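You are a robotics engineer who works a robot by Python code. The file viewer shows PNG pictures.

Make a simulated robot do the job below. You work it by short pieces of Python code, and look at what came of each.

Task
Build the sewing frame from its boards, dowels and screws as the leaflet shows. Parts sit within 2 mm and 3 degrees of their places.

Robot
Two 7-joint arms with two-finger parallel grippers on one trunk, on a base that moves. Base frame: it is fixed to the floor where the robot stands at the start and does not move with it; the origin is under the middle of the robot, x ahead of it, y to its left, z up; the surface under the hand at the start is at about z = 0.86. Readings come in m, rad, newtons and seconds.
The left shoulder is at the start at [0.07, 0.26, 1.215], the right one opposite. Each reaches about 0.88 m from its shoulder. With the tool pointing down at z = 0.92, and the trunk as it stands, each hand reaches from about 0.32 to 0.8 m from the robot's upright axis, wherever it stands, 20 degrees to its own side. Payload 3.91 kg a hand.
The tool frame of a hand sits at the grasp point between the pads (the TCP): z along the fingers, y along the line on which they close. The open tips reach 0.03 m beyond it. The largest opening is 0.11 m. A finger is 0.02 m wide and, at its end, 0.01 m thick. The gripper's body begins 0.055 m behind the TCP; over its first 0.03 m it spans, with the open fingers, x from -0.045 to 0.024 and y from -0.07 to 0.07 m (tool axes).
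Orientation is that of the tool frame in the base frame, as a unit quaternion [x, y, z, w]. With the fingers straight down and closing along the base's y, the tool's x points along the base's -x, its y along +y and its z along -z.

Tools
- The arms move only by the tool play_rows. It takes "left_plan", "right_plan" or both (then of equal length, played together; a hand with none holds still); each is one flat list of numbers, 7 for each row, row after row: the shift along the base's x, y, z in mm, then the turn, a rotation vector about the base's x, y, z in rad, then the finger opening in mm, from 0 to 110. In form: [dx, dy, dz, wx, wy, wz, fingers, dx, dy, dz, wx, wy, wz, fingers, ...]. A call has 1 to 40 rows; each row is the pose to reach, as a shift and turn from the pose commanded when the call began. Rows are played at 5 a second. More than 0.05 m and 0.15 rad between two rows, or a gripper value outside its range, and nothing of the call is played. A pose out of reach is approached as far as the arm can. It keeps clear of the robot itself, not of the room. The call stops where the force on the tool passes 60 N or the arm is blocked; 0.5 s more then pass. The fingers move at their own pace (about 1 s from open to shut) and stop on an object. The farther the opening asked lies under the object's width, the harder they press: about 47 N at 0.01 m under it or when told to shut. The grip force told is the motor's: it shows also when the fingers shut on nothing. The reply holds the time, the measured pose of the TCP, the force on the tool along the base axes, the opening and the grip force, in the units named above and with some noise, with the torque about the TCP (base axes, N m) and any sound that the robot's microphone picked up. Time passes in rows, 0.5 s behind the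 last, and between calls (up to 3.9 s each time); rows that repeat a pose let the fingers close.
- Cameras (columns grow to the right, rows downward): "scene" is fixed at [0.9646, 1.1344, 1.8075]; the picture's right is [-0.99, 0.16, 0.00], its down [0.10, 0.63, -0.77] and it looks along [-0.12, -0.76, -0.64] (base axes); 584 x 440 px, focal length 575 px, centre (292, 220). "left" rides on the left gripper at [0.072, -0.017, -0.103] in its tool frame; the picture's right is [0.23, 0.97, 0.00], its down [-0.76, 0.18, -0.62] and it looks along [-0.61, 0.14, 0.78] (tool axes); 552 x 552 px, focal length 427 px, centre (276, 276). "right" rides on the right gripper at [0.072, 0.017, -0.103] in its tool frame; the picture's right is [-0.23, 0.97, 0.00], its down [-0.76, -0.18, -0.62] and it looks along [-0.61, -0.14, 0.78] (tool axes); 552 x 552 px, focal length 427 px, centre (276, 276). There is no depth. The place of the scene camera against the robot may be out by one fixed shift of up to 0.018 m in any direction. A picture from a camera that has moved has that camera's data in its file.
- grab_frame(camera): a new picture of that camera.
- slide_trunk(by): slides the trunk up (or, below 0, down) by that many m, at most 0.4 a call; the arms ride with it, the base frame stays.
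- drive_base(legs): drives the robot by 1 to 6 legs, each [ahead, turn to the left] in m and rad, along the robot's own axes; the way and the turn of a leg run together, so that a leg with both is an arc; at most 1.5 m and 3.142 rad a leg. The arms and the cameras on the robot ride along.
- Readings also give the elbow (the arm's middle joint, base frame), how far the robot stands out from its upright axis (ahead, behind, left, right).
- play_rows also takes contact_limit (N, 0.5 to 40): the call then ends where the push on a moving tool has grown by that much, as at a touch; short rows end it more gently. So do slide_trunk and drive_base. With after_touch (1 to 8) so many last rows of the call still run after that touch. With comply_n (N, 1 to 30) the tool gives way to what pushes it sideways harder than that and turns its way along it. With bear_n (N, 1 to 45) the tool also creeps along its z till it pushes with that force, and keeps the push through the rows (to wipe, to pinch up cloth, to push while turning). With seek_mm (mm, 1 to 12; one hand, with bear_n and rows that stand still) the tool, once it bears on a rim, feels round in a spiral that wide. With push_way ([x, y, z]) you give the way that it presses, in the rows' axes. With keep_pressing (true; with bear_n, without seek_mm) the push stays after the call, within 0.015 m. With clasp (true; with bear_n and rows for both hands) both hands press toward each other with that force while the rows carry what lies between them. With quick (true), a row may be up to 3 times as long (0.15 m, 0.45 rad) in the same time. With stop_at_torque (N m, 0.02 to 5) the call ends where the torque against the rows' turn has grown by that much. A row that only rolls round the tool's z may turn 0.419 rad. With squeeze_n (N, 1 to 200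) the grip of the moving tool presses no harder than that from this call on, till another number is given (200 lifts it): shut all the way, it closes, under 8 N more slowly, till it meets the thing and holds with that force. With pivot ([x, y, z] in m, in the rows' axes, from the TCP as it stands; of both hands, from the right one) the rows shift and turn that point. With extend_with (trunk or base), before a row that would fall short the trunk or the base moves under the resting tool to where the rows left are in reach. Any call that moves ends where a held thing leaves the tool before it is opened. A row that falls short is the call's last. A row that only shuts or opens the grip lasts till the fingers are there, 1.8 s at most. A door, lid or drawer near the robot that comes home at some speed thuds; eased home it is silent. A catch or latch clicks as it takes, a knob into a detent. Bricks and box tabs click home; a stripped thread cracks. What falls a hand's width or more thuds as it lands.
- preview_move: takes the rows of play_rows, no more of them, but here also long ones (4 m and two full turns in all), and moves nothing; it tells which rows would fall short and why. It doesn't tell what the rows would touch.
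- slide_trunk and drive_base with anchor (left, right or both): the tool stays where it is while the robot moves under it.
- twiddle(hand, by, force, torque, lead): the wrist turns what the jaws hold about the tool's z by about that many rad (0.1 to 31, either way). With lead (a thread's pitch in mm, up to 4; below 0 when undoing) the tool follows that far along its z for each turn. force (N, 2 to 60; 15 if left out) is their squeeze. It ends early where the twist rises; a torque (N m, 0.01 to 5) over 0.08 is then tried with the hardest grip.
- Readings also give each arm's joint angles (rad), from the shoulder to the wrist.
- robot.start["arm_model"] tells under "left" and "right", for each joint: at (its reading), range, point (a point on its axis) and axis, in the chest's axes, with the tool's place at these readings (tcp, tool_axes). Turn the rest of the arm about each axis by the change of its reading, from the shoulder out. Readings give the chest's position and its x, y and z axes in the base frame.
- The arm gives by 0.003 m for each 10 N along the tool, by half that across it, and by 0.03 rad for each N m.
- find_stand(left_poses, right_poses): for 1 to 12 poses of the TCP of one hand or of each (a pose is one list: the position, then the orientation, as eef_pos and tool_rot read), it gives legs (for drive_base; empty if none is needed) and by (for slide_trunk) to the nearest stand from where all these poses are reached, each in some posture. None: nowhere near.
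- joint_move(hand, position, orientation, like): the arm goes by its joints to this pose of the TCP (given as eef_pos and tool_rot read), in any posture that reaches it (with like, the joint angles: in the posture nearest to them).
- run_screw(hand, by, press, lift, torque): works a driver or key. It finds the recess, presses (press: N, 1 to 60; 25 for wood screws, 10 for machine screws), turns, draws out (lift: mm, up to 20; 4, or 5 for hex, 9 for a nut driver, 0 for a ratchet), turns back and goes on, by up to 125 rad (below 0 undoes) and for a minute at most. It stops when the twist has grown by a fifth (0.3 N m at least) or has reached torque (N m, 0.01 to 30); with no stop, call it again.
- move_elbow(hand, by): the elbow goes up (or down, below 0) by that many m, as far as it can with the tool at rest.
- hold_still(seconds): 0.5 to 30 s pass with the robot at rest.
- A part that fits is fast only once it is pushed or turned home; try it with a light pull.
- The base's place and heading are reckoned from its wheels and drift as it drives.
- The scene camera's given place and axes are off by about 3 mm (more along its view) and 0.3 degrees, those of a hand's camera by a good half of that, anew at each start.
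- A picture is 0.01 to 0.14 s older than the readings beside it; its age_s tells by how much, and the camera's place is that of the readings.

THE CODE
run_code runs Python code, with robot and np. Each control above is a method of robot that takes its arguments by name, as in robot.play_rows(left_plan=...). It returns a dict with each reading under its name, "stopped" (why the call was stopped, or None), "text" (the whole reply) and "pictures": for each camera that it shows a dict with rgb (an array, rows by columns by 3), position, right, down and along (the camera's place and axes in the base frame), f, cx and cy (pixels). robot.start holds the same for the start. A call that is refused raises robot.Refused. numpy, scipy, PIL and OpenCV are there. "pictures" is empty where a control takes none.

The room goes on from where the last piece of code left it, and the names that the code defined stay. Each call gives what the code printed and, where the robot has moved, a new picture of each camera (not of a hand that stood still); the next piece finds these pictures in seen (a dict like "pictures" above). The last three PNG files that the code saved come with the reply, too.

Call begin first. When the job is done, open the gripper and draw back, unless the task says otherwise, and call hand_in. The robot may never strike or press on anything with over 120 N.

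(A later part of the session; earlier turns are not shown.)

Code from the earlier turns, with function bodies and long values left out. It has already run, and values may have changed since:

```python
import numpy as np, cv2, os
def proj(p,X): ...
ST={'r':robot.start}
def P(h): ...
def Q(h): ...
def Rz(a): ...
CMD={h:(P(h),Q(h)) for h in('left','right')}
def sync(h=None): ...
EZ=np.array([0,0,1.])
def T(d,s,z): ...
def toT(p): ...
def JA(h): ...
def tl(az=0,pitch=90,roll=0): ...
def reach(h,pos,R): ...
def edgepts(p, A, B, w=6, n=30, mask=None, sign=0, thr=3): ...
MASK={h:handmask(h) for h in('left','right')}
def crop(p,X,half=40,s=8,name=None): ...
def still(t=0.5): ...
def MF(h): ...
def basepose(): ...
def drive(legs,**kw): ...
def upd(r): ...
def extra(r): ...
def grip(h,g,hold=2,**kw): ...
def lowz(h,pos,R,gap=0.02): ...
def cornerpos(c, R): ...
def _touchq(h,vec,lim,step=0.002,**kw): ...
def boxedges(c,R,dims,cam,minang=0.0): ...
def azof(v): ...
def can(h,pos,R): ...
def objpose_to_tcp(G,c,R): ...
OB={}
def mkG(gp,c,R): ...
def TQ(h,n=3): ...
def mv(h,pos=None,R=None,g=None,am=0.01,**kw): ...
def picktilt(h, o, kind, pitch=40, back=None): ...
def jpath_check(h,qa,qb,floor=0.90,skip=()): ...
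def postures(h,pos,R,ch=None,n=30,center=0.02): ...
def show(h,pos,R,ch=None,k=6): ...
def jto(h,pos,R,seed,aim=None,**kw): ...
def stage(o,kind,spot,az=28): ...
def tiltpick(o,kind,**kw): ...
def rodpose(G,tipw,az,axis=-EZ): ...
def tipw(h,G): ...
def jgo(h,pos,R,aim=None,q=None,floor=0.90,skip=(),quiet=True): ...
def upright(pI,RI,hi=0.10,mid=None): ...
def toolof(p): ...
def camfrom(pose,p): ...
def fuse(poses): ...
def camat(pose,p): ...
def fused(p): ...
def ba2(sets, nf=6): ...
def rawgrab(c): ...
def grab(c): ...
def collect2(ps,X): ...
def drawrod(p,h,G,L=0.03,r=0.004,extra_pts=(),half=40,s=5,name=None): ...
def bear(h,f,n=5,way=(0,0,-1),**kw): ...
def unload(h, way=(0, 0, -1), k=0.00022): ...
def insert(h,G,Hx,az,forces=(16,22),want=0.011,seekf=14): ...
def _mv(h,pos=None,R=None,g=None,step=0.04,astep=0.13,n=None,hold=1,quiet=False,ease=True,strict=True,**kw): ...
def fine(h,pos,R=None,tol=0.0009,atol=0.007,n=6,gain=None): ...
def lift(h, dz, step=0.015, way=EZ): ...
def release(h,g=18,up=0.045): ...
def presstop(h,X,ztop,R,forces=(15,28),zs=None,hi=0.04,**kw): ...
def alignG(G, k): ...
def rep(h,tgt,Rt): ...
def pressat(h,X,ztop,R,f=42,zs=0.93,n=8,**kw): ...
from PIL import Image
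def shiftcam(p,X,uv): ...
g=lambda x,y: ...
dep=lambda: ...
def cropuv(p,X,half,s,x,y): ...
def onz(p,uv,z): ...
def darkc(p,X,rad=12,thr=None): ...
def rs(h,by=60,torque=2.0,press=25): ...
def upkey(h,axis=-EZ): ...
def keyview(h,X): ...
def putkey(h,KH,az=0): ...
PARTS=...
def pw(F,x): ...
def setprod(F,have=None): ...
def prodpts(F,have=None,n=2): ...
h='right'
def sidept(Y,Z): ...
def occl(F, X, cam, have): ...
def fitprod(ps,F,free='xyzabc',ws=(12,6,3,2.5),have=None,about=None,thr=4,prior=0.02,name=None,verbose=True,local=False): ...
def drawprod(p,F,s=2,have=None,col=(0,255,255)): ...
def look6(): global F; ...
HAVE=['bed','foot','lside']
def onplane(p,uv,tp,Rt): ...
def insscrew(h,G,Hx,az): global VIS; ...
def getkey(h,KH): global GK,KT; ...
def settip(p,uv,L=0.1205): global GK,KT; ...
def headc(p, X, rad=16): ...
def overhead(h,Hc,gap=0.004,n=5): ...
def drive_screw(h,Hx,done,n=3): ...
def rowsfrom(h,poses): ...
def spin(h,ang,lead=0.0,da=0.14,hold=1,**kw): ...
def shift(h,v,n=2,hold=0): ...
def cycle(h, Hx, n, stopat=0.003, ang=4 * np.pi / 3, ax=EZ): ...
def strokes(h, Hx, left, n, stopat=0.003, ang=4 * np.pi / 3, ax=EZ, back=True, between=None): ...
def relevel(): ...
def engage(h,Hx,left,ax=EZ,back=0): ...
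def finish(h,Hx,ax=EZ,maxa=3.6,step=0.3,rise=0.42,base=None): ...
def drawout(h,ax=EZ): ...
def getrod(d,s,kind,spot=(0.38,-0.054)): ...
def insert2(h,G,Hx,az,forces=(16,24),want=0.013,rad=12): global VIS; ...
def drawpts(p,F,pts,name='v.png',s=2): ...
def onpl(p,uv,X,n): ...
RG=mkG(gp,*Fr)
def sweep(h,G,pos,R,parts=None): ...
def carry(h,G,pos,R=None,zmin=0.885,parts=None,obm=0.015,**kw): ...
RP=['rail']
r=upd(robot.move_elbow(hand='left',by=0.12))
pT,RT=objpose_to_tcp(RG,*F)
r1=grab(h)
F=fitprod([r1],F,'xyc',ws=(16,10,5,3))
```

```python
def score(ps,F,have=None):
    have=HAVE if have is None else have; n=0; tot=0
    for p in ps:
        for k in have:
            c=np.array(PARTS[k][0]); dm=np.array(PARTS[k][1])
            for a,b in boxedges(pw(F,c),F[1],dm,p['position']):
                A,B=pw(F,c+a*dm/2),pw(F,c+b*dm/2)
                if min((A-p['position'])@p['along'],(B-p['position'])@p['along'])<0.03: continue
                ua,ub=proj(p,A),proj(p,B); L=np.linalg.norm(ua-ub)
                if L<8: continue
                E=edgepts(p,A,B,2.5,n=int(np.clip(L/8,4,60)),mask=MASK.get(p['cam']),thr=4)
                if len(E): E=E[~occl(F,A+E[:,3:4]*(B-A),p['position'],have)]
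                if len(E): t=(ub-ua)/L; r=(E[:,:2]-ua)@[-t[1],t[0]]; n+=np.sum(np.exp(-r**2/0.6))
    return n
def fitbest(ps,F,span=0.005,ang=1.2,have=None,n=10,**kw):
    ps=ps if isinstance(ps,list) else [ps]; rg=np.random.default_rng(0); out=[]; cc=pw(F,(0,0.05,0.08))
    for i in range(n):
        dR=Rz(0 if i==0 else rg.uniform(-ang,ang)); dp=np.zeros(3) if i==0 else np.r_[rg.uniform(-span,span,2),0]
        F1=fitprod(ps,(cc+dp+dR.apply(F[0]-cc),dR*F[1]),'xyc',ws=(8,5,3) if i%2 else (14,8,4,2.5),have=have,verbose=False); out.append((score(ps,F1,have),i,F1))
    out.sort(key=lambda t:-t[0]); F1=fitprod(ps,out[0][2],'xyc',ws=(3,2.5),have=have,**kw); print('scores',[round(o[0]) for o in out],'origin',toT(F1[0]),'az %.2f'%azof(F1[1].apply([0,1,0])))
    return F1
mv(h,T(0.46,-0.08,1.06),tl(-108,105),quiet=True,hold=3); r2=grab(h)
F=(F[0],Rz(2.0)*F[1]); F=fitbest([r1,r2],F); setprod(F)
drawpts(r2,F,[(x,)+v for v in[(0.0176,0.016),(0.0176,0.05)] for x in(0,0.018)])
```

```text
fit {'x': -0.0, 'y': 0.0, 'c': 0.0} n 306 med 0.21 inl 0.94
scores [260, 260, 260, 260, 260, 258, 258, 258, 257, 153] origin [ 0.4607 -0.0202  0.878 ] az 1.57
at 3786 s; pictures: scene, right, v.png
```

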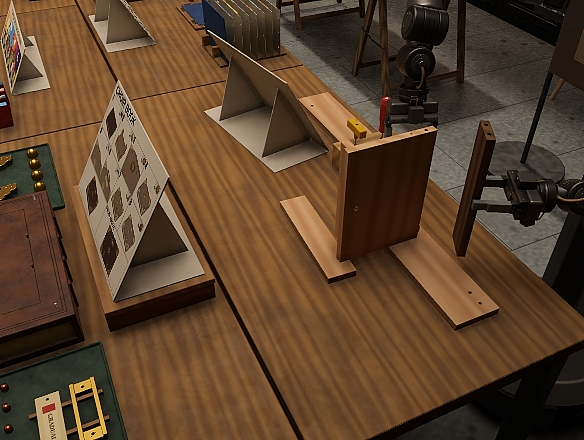

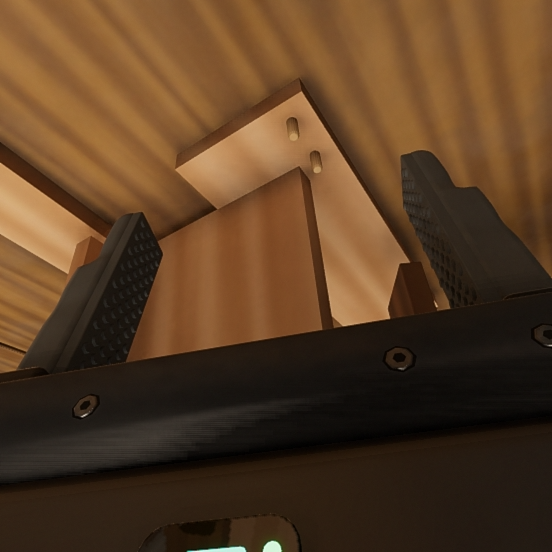

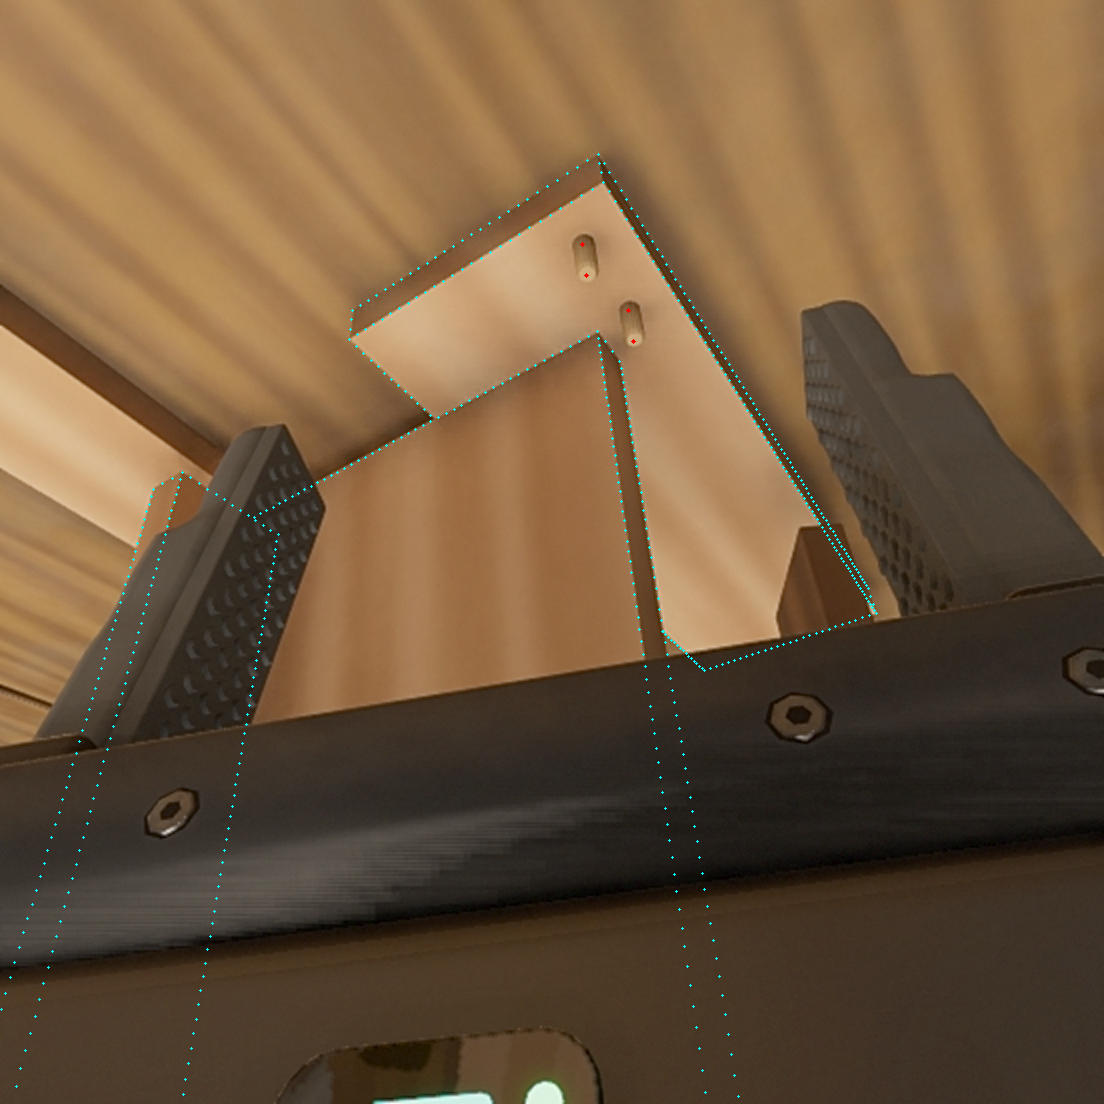

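```python
mv(h,T(0.47,-0.115,0.95),tl(-108,126),quiet=True,hold=2)
pT,RT=objpose_to_tcp(RG,*F); yb=F[1].apply([0,1,0])
print(carry('left',RG,T(0.41,0.12,1.065),RT,parts=RP))
print(carry('left',RG,pT+EZ*0.03-yb*0.03,RT,parts=RP,obm=0.008,hold=2))
print(carry('left',RG,pT+EZ*0.027-yb*0.006,RT,parts=RP,obm=0.004,om=0.004,hold=3,step=0.008)); print(JA('left'))
def lookrail(G,part,pts,free='xyzabc'):
    c1=grab('right'); l1=grab('left'); gp=l1['tool']
    Fr=fitprod([c1,l1],(gp[0]+gp[1].apply(G[0]),gp[1]*G[1]),free,ws=(5,3,2.5),local=True,prior=0.2,have=[part],about=gp[0])
    Fa=fitprod([c1],F,'xy',ws=(3,2.5),prior=0.5,have=['lside'],verbose=False)
    X0=pw(Fa,(0.018,)+pts[0]); im=np.clip(255*(crop(c1,X0,60,8)/255.)**0.7,0,255).astype(np.uint8).copy(); u0=proj(c1,X0)-60
    for v in pts:
        cv2.circle(im,tuple(int(t) for t in (proj(c1,pw(Fa,(0.018,)+v))-u0)*8),3,(255,0,0),-1); cv2.circle(im,tuple(int(t) for t in (proj(c1,pw(Fr,(0,)+v))-u0)*8),3,(0,255,0),-1)
    for X in prodpts(Fr,[part]): cv2.circle(im,tuple(int(t) for t in np.clip((proj(c1,X)-u0)*8,-999,2999)),3,(0,255,255),-1)
    Image.fromarray(im).save('v.png'); es=[pw(Fr,(0,)+v)-pw(Fa,(0,)+v) for v in pts]; w=(Fr[1]*Fa[1].inv()).as_rotvec()
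    print('hole-dowel',[(toT(e)*1000).round(1) for e in es],'ang',np.degrees(toT(w)).round(2),'F shift',(toT(Fa[0]-F[0])*1000).round(1)); return np.mean(es,0),w,mkG(gp,*Fr)
RH=[(0.0173,0.016),(0.0173,0.05)]
e,w,RG2=lookrail(RG,'rail',RH)
```

```text
{'z0': 0.933, 'zmin': 0.917, 'z1': 0.917, 'hand': 0.156, 'arm': 0.239, 'ob': 0.041}
{'z0': 0.917, 'zmin': 0.908, 'z1': 0.908, 'hand': 0.053, 'arm': 0.133, 'ob': 0.03}
{'z0': 0.907, 'zmin': 0.905, 'z1': 0.905, 'hand': 0.052, 'arm': 0.133, 'ob': 0.012}
[ 0.412 -0.122 -1.197  1.635  1.323 -0.422 -0.216]
fit {'x': -0.3, 'y': 0.2, 'z': 0.2, 'a': -0.1, 'b': -0.1, 'c': -0.1} n 82 med 0.17 inl 0.79
hole-dowel [array([-7.6, -0.2, 26.9]), array([-7.5, -0.2, 26.8])] ang [-0.14 -0.09 -0.02] F shift [0.9 1.2 0. ]
at 3795 s; pictures: scene, right, left, v.png
```

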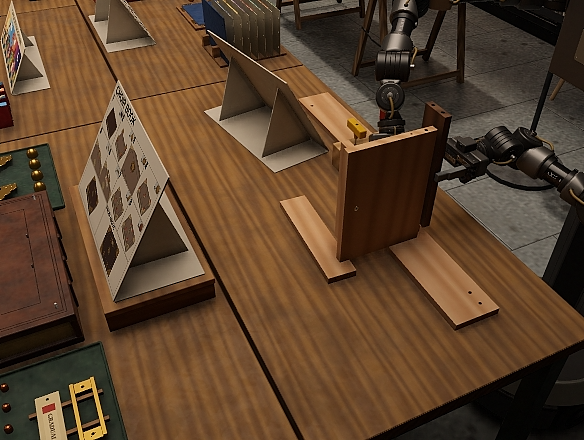

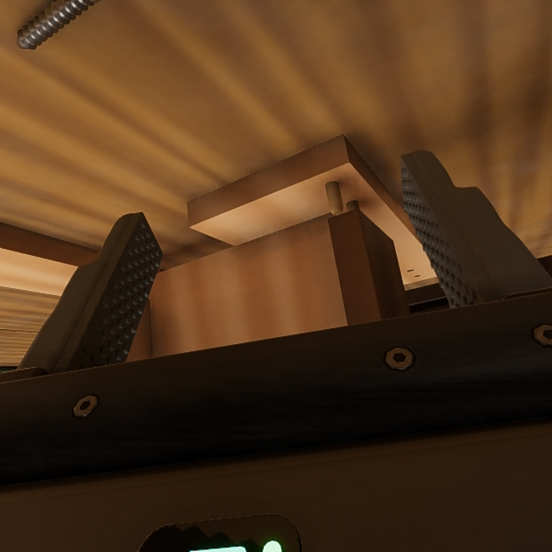

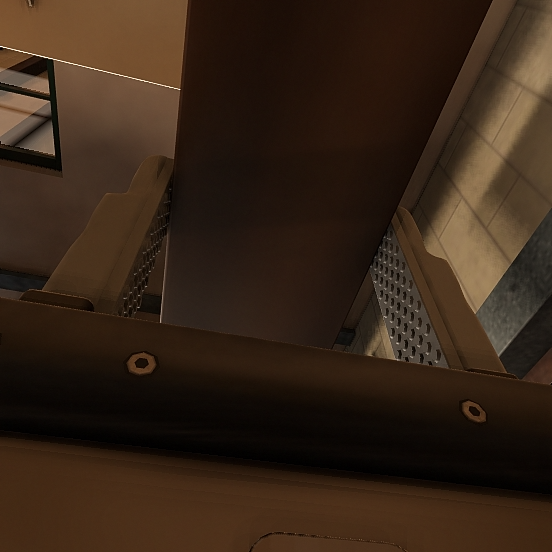

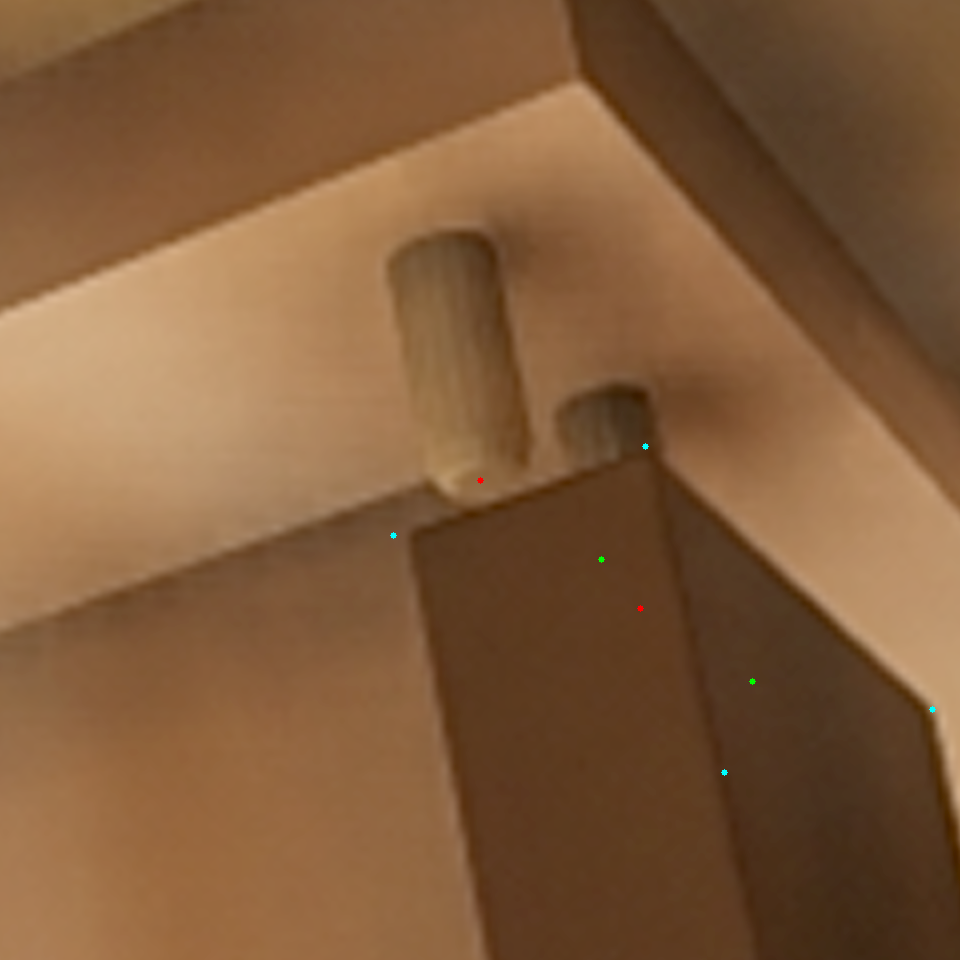

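```python
RG=RG2
shift('left',-np.r_[e[:2],0]*0.9+yb*0.0005-EZ*0.005,n=4,hold=4); e,w,RG2=lookrail(RG,'rail',RH)
for i in range(3):
    ee=np.r_[e[:2],0]-yb*0.0005
    if np.linalg.norm(ee)<0.0007: break
    shift('left',-ee*0.7,n=2,hold=4); e,w,RG2=lookrail(RG,'rail',RH)
```

```text
fit {'x': 0.1, 'y': -0.0, 'z': -0.0, 'a': 0.0, 'b': 0.0, 'c': -0.3} n 82 med 0.19 inl 0.79
hole-dowel [array([ 1.3,  0.2, 22. ]), array([ 1.3,  0.2, 22. ])] ang [-0.09 -0.35  0.06] F shift [0.9 1.2 0. ]
fit {'x': 0.0, 'y': 0.0, 'z': 0.0, 'a': -0.0, 'b': 0.0, 'c': -0.0} n 84 med 0.16 inl 0.80
hole-dowel [array([-0. , -0.1, 22.4]), array([-0. , -0.1, 22.4])] ang [-0.08 -0.13 -0.03] F shift [0.9 1.2 0. ]
at 3800 s; pictures: scene, left, v.png
```

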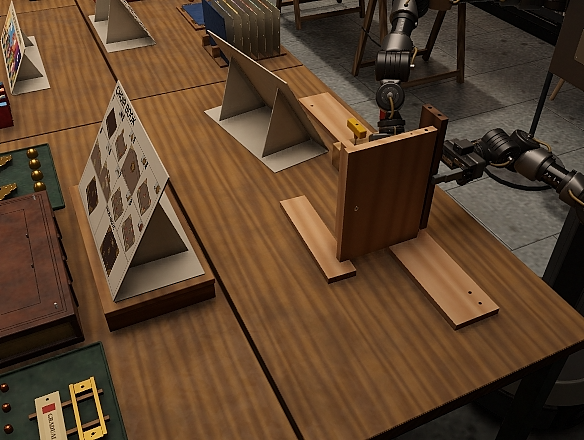

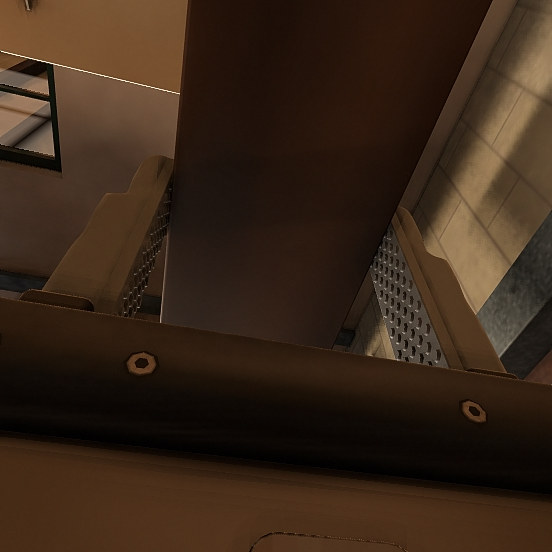

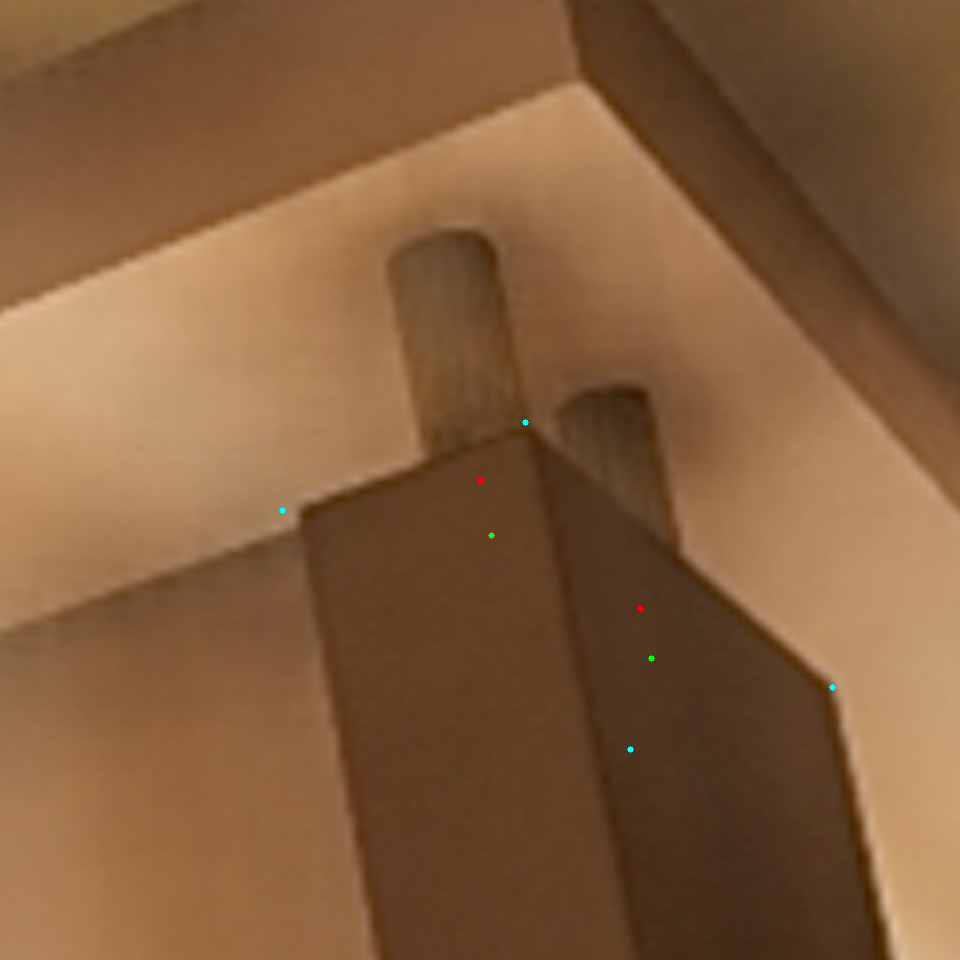

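```python
shift('left',yb*0.0004,n=1,hold=2)
r=_touchq('left',[0,0,-0.014],8,step=0.001); still(); print(MF('left'),ST['r']['left_wrist_torque']); e,w,RG2=lookrail(RG,'rail',RH)
```

```text
[-0.56  0.27  0.73] [0.07, 0.0, -0.07]
fit {'x': -0.8, 'y': -0.0, 'z': 0.0, 'a': -0.0, 'b': -0.0, 'c': 0.0} n 85 med 0.15 inl 0.84
hole-dowel [array([-0.1, -0.7, 15.2]), array([-0. , -0.7, 15.1])] ang [-0.06 -0.05 -0.17] F shift [0.6 1.1 0. ]
at 3806 s; pictures: scene, left, v.png
```

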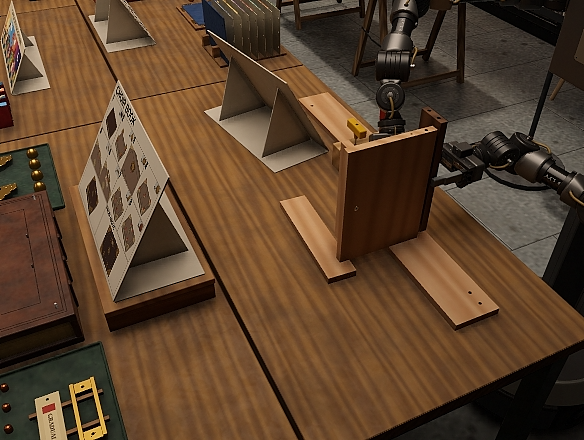

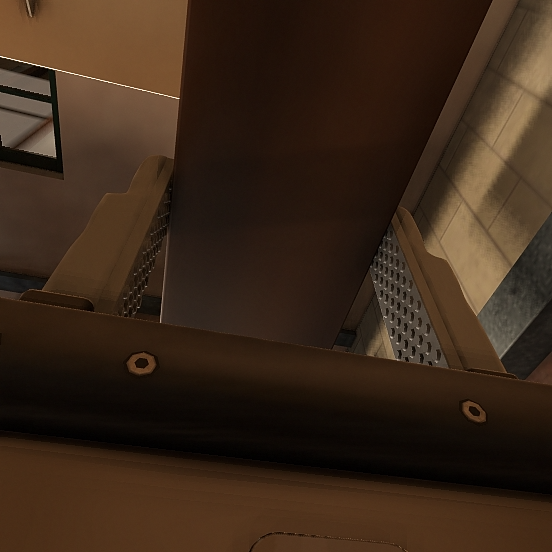

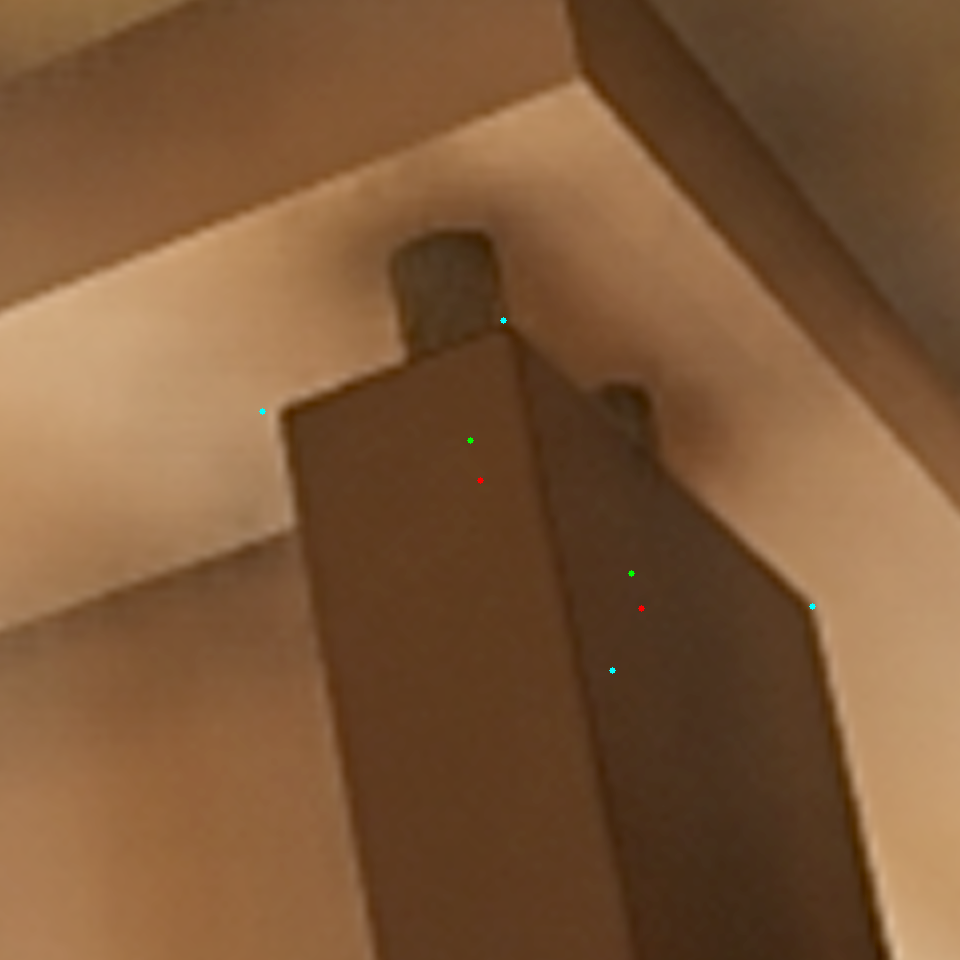

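```python
for f in(20,34,45):
    r=bear('left',f,10); print(MF('left'),toT(P('left')),r['left_wrist_torque'],r['stopped']); e,w,RG2=lookrail(RG,'rail',RH); RG=RG2
```

```text
[-1.91  0.44 13.64] [0.4521 0.0149 1.0389] [0.18, 0.07, -0.01] None
fit {'x': 0.0, 'y': -0.1, 'z': 0.1, 'a': -0.2, 'b': 0.0, 'c': 0.6} n 89 med 0.25 inl 0.80
hole-dowel [array([ 0.1,  0.8, 12.1]), array([ 0.3,  0.8, 12.1])] ang [-0.01 -0.23 -0.21] F shift [-0.4  0.4  0. ]
[-0.53  2.04 27.26] [0.453  0.0149 1.0346] [0.4, -0.27, -0.1] None
fit {'x': -0.5, 'y': 0.1, 'z': 0.0, 'a': 0.1, 'b': 0.2, 'c': 1.3} n 93 med 0.18 inl 0.78
hole-dowel [array([0.8, 2.7, 8.2]), array([0.8, 2.7, 8.3])] ang [ 0.07 -0.32 -0.11] F shift [-0.4 -1.4  0. ]
[ 0.32  3.05 39.16] [0.4531 0.0151 1.0312] [0.69, -0.76, 0.06] None
fit {'x': 2.0, 'y': 0.0, 'z': 0.0, 'a': -0.0, 'b': 0.2, 'c': 1.0} n 94 med 0.27 inl 0.80
hole-dowel [array([0.5, 1.1, 6.6]), array([0.5, 1.1, 6.7])] ang [ 0.1  -0.49 -0.02] F shift [0.6 0.9 0. ]
at 3815 s; pictures: scene, right, left, v.png
```

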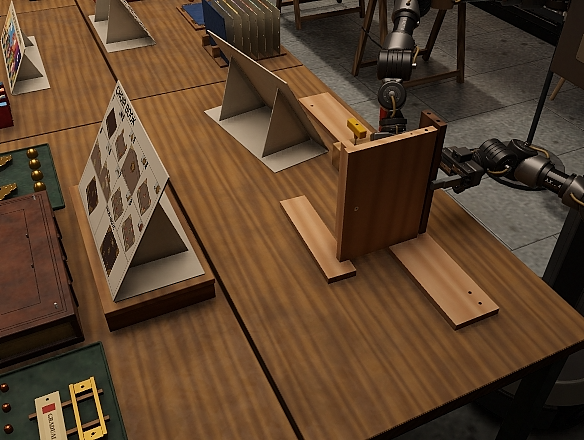

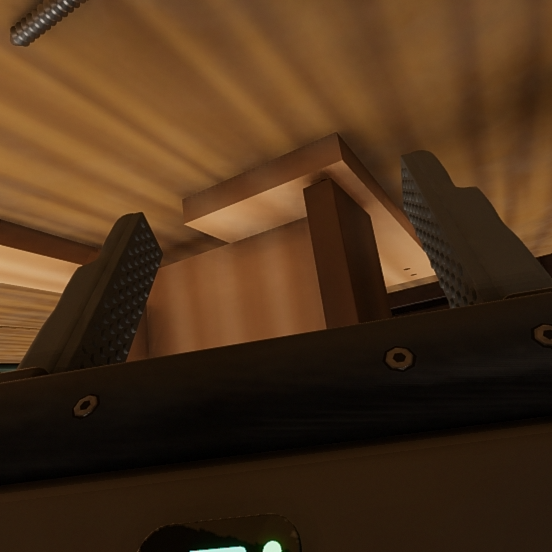

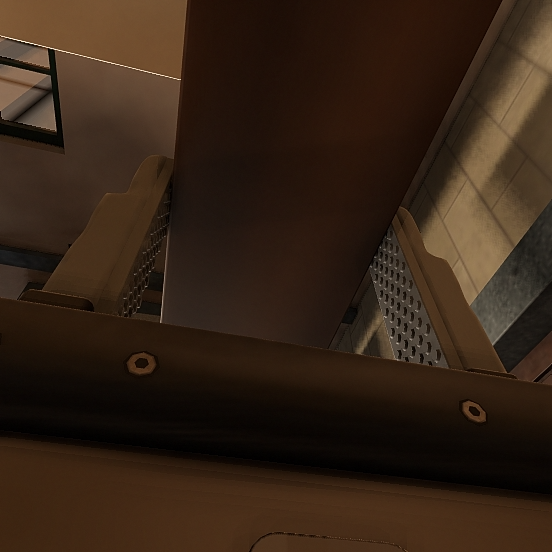

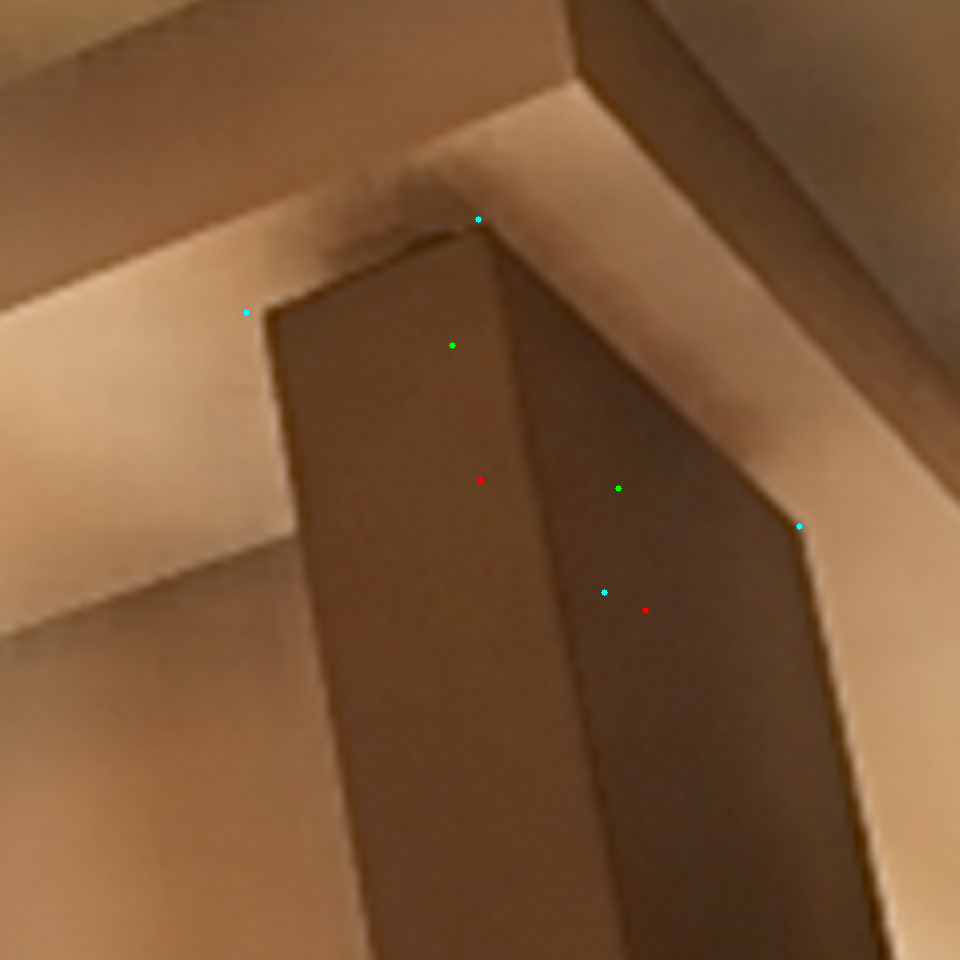

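```python
lift('left',0.005,step=0.003); print(MF('left'))
mv(h,T(0.47,-0.125,1.12),quiet=True); mv(h,T(0.46,-0.10,1.27),tl(-50,100),g=0,quiet=True)
Xp=pw(F,(0.3066,0.0173,0.033)); Rp=tl(0,90); pos=cornerpos(Xp,Rp); print(toT(pos),reach(h,pos,Rp))
OB['rail']=(pw(F,(0.1566,0.0173,0.035)),F[1],np.array(PARTS['rail'][1]))
mv(h,pos+EZ*0.04,Rp,quiet=True,hold=3); p=grab(h); drawpts(p,F,[(0.3066,0.0173,0.016),(0.3066,0.0173,0.05)])
```

```text
[ 1.99  1.88 31.41]
[0.4771 0.0133 1.2146] True
at 3826 s; pictures: scene, right, v.png
```

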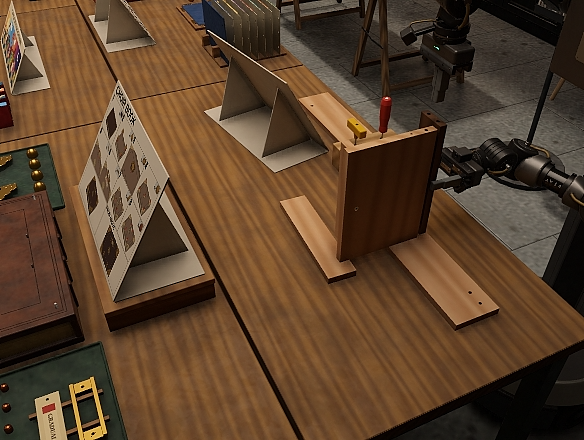

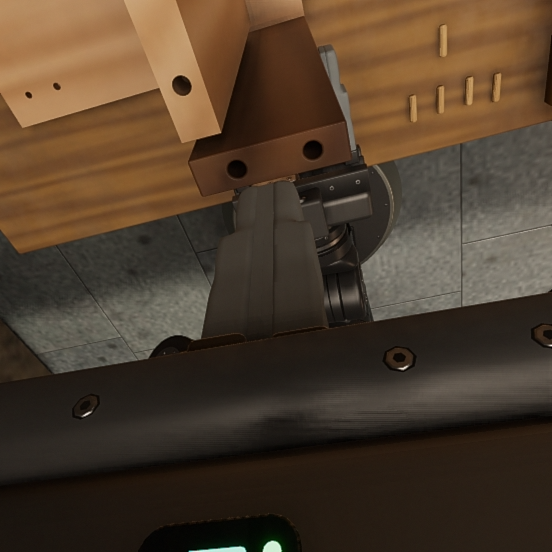

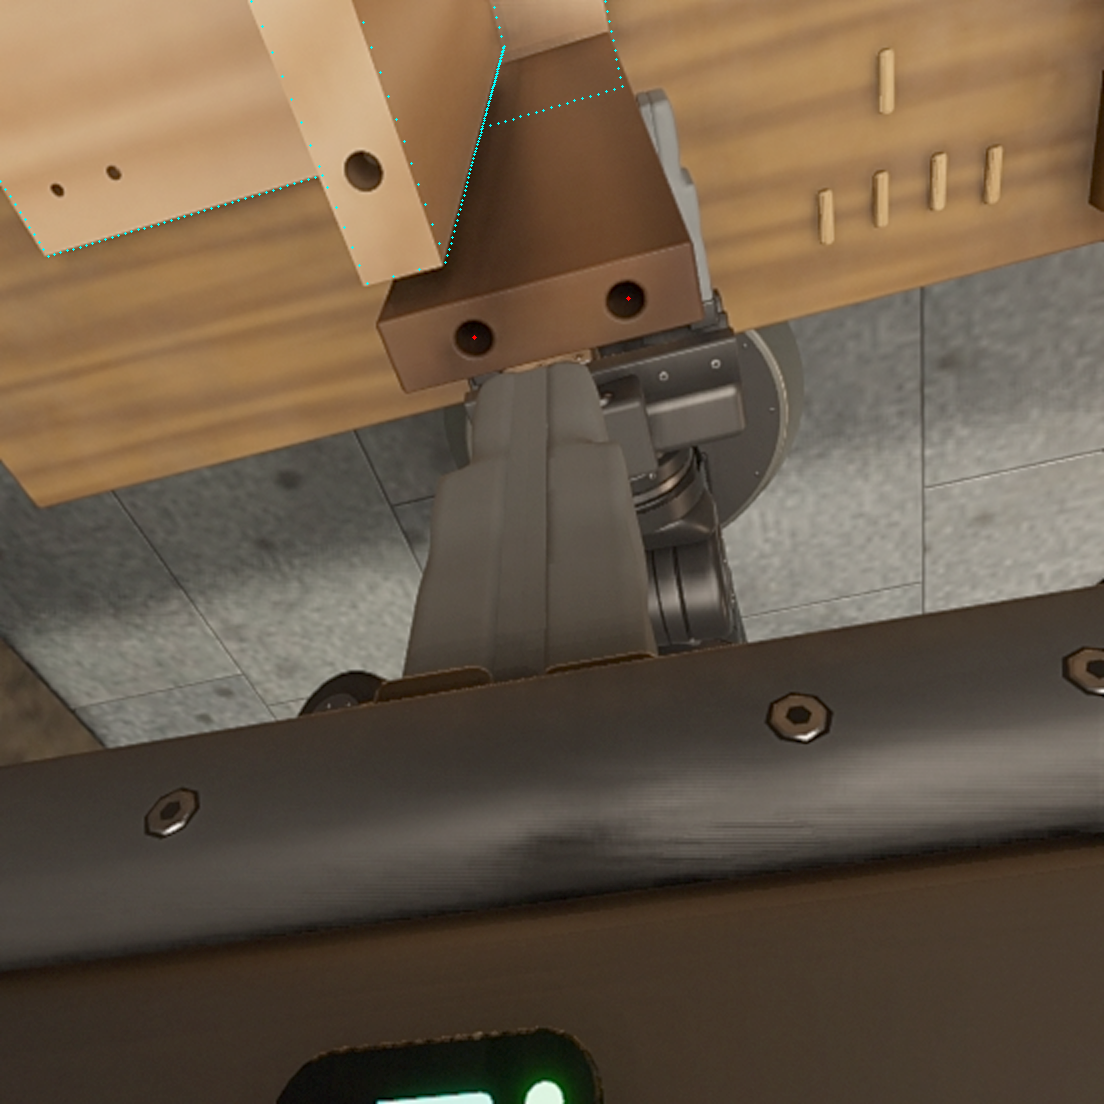

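```python
mv(h,pos+EZ*0.006,Rp,quiet=True,hold=2,skip='all')
r=_touchq(h,[0,0,-0.015],3,step=0.001); still(); ht=lambda:round((lowz(h,P(h),Q(h))-1.178)*1000,1); print('touch',ht(),MF('left'))
r=bear(h,45,14,keep_pressing=True); print(ht(),MF(h),MF('left'),r['stopped'])
r=bear('left',36,12); still(); print(ht(),MF(h),MF('left'),r['stopped'])
r=bear(h,45,10); print(ht(),MF(h),MF('left'),r['stopped'])
```

```text
touch 5.3 [-3.15 -0.9   1.76]
5.2 [ 0.9  -1.1  38.47] [ 1.79 -0.06 -2.66] None
-0.5 [ 5.27 -1.45 42.39] [ 0.76  4.18 34.04] None
-0.6 [ 5.58 -0.58 44.75] [ 1.3   3.32 32.35] None
at 3839 s; pictures: scene, right, left
```

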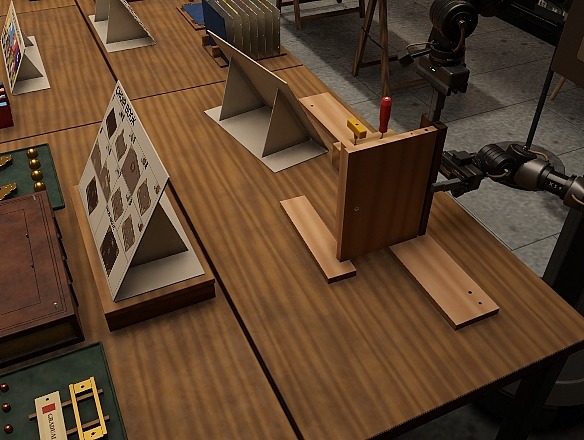

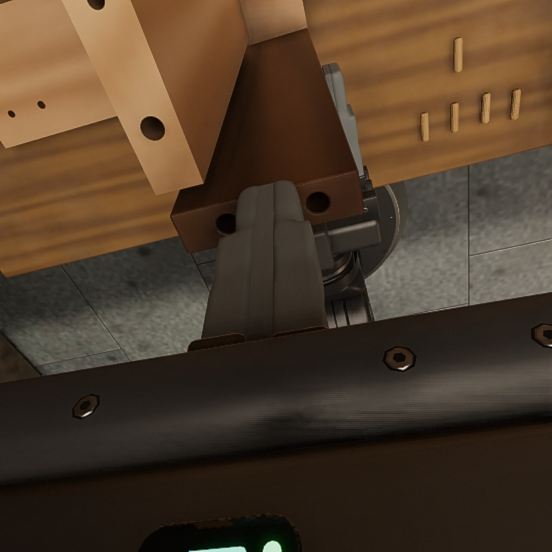

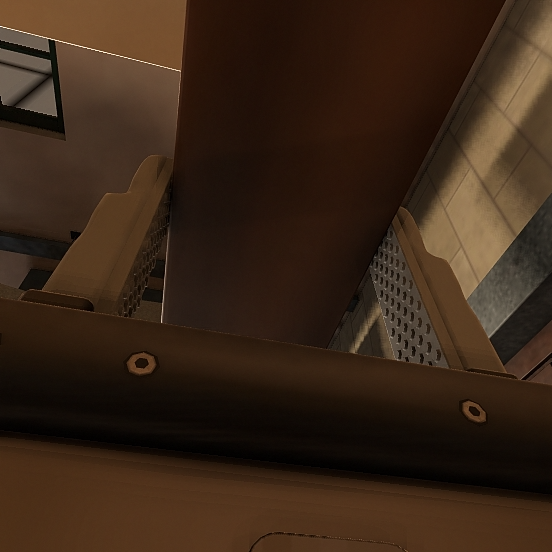

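```python
lift(h,0.05); still(); sync('left'); print(MF('left'))
grip('left',80,hold=1); grip('left',96,hold=1); still(); sync('left')
HAVE=['bed','foot','lside','rail']; setprod(F)
mv('left',CMD['left'][0]-yb*0.07+T(0,0.01,0.01),quiet=True,skip='all',step=0.02); mv('left',T(0.37,0.26,1.07),tl(-8,0,-179.9),quiet=True)
mv(h,T(0.46,-0.11,1.26),tl(-50,100),g=90,quiet=True); mv(h,T(0.44,-0.10,1.10),tl(-125,130),quiet=True); mv(h,T(0.42,-0.075,0.92),tl(-125,135),quiet=True,hold=3)
r1=grab(h); F=fitbest([r1],F,n=4); setprod(F)
Image.fromarray(np.clip(255*(crop(r1,pw(F,(0,0.017,0.02)),80,6)/255.)**0.7,0,255).astype(np.uint8)).save('v.png')
```

```text
[-2.69  2.78 33.44]
Traceback (most recent call last):
  File "code246", line 5, in <module>
    mv(h,T(0.46,-0.11,1.26),tl(-50,100),g=90,quiet=True); mv(h,T(0.44,-0.10,1.10),tl(-125,130),quiet=True); mv(h,T(0.42,-0.075,0.92),tl(-125,135),quiet=True,hold=3)
                                                                                                            ~~^^^^^^^^^^^^^^^^^^^^^^^^^^^^^^^^^^^^^^^^^^^^^^^^^^^^^^
  File "code99", line 17, in mv
    if e<0.01 and ac[0]<min(am,a0-0.003): raise Bad('arm near %s %.3f'%(ac[1],ac[0]))
                                          ^^^^^^^^^^^^^^^^^^^^^^^^^^^^^^^^^^^^^^^^^^^
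Bad: arm near red -0.005
at 3855 s; pictures: scene, right, left
```

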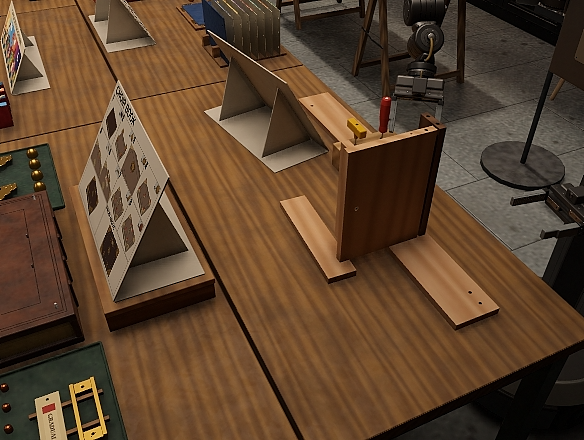

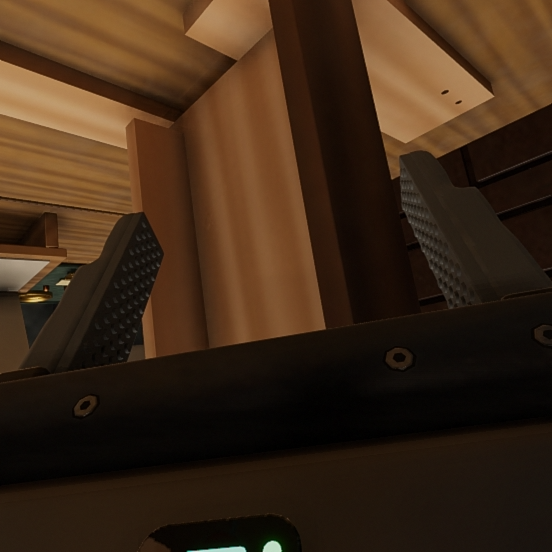

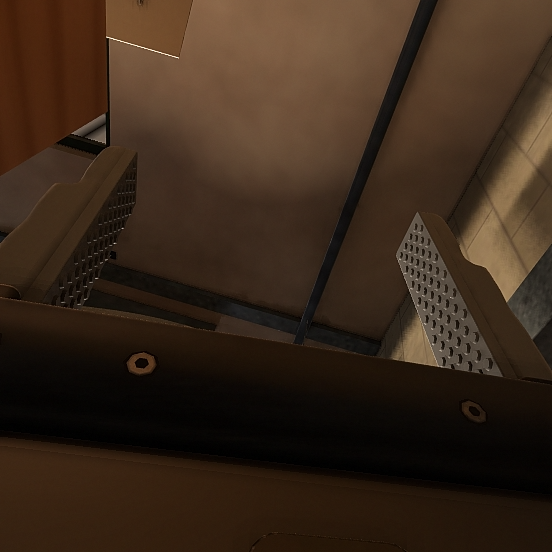

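```python
mv(h,T(0.40,-0.045,1.05),tl(-145,130),quiet=True); mv(h,T(0.40,-0.045,0.925),tl(-145,132),quiet=True,hold=3)
r1=grab(h); F=fitbest([r1],F,n=4); setprod(F)
Image.fromarray(np.clip(255*(crop(r1,pw(F,(0,0.017,0.02)),80,6)/255.)**0.7,0,255).astype(np.uint8)).save('v.png'); drawpts(r1,F,[],name='v2.png')
```

```text
fit {'x': -0.0, 'y': 0.0, 'c': -0.0} n 156 med 0.25 inl 0.96
scores [112, 112, 112, 111] origin [ 0.4614 -0.0194  0.878 ] az 1.44
at 3859 s; pictures: scene, right, v.png, v2.png
```

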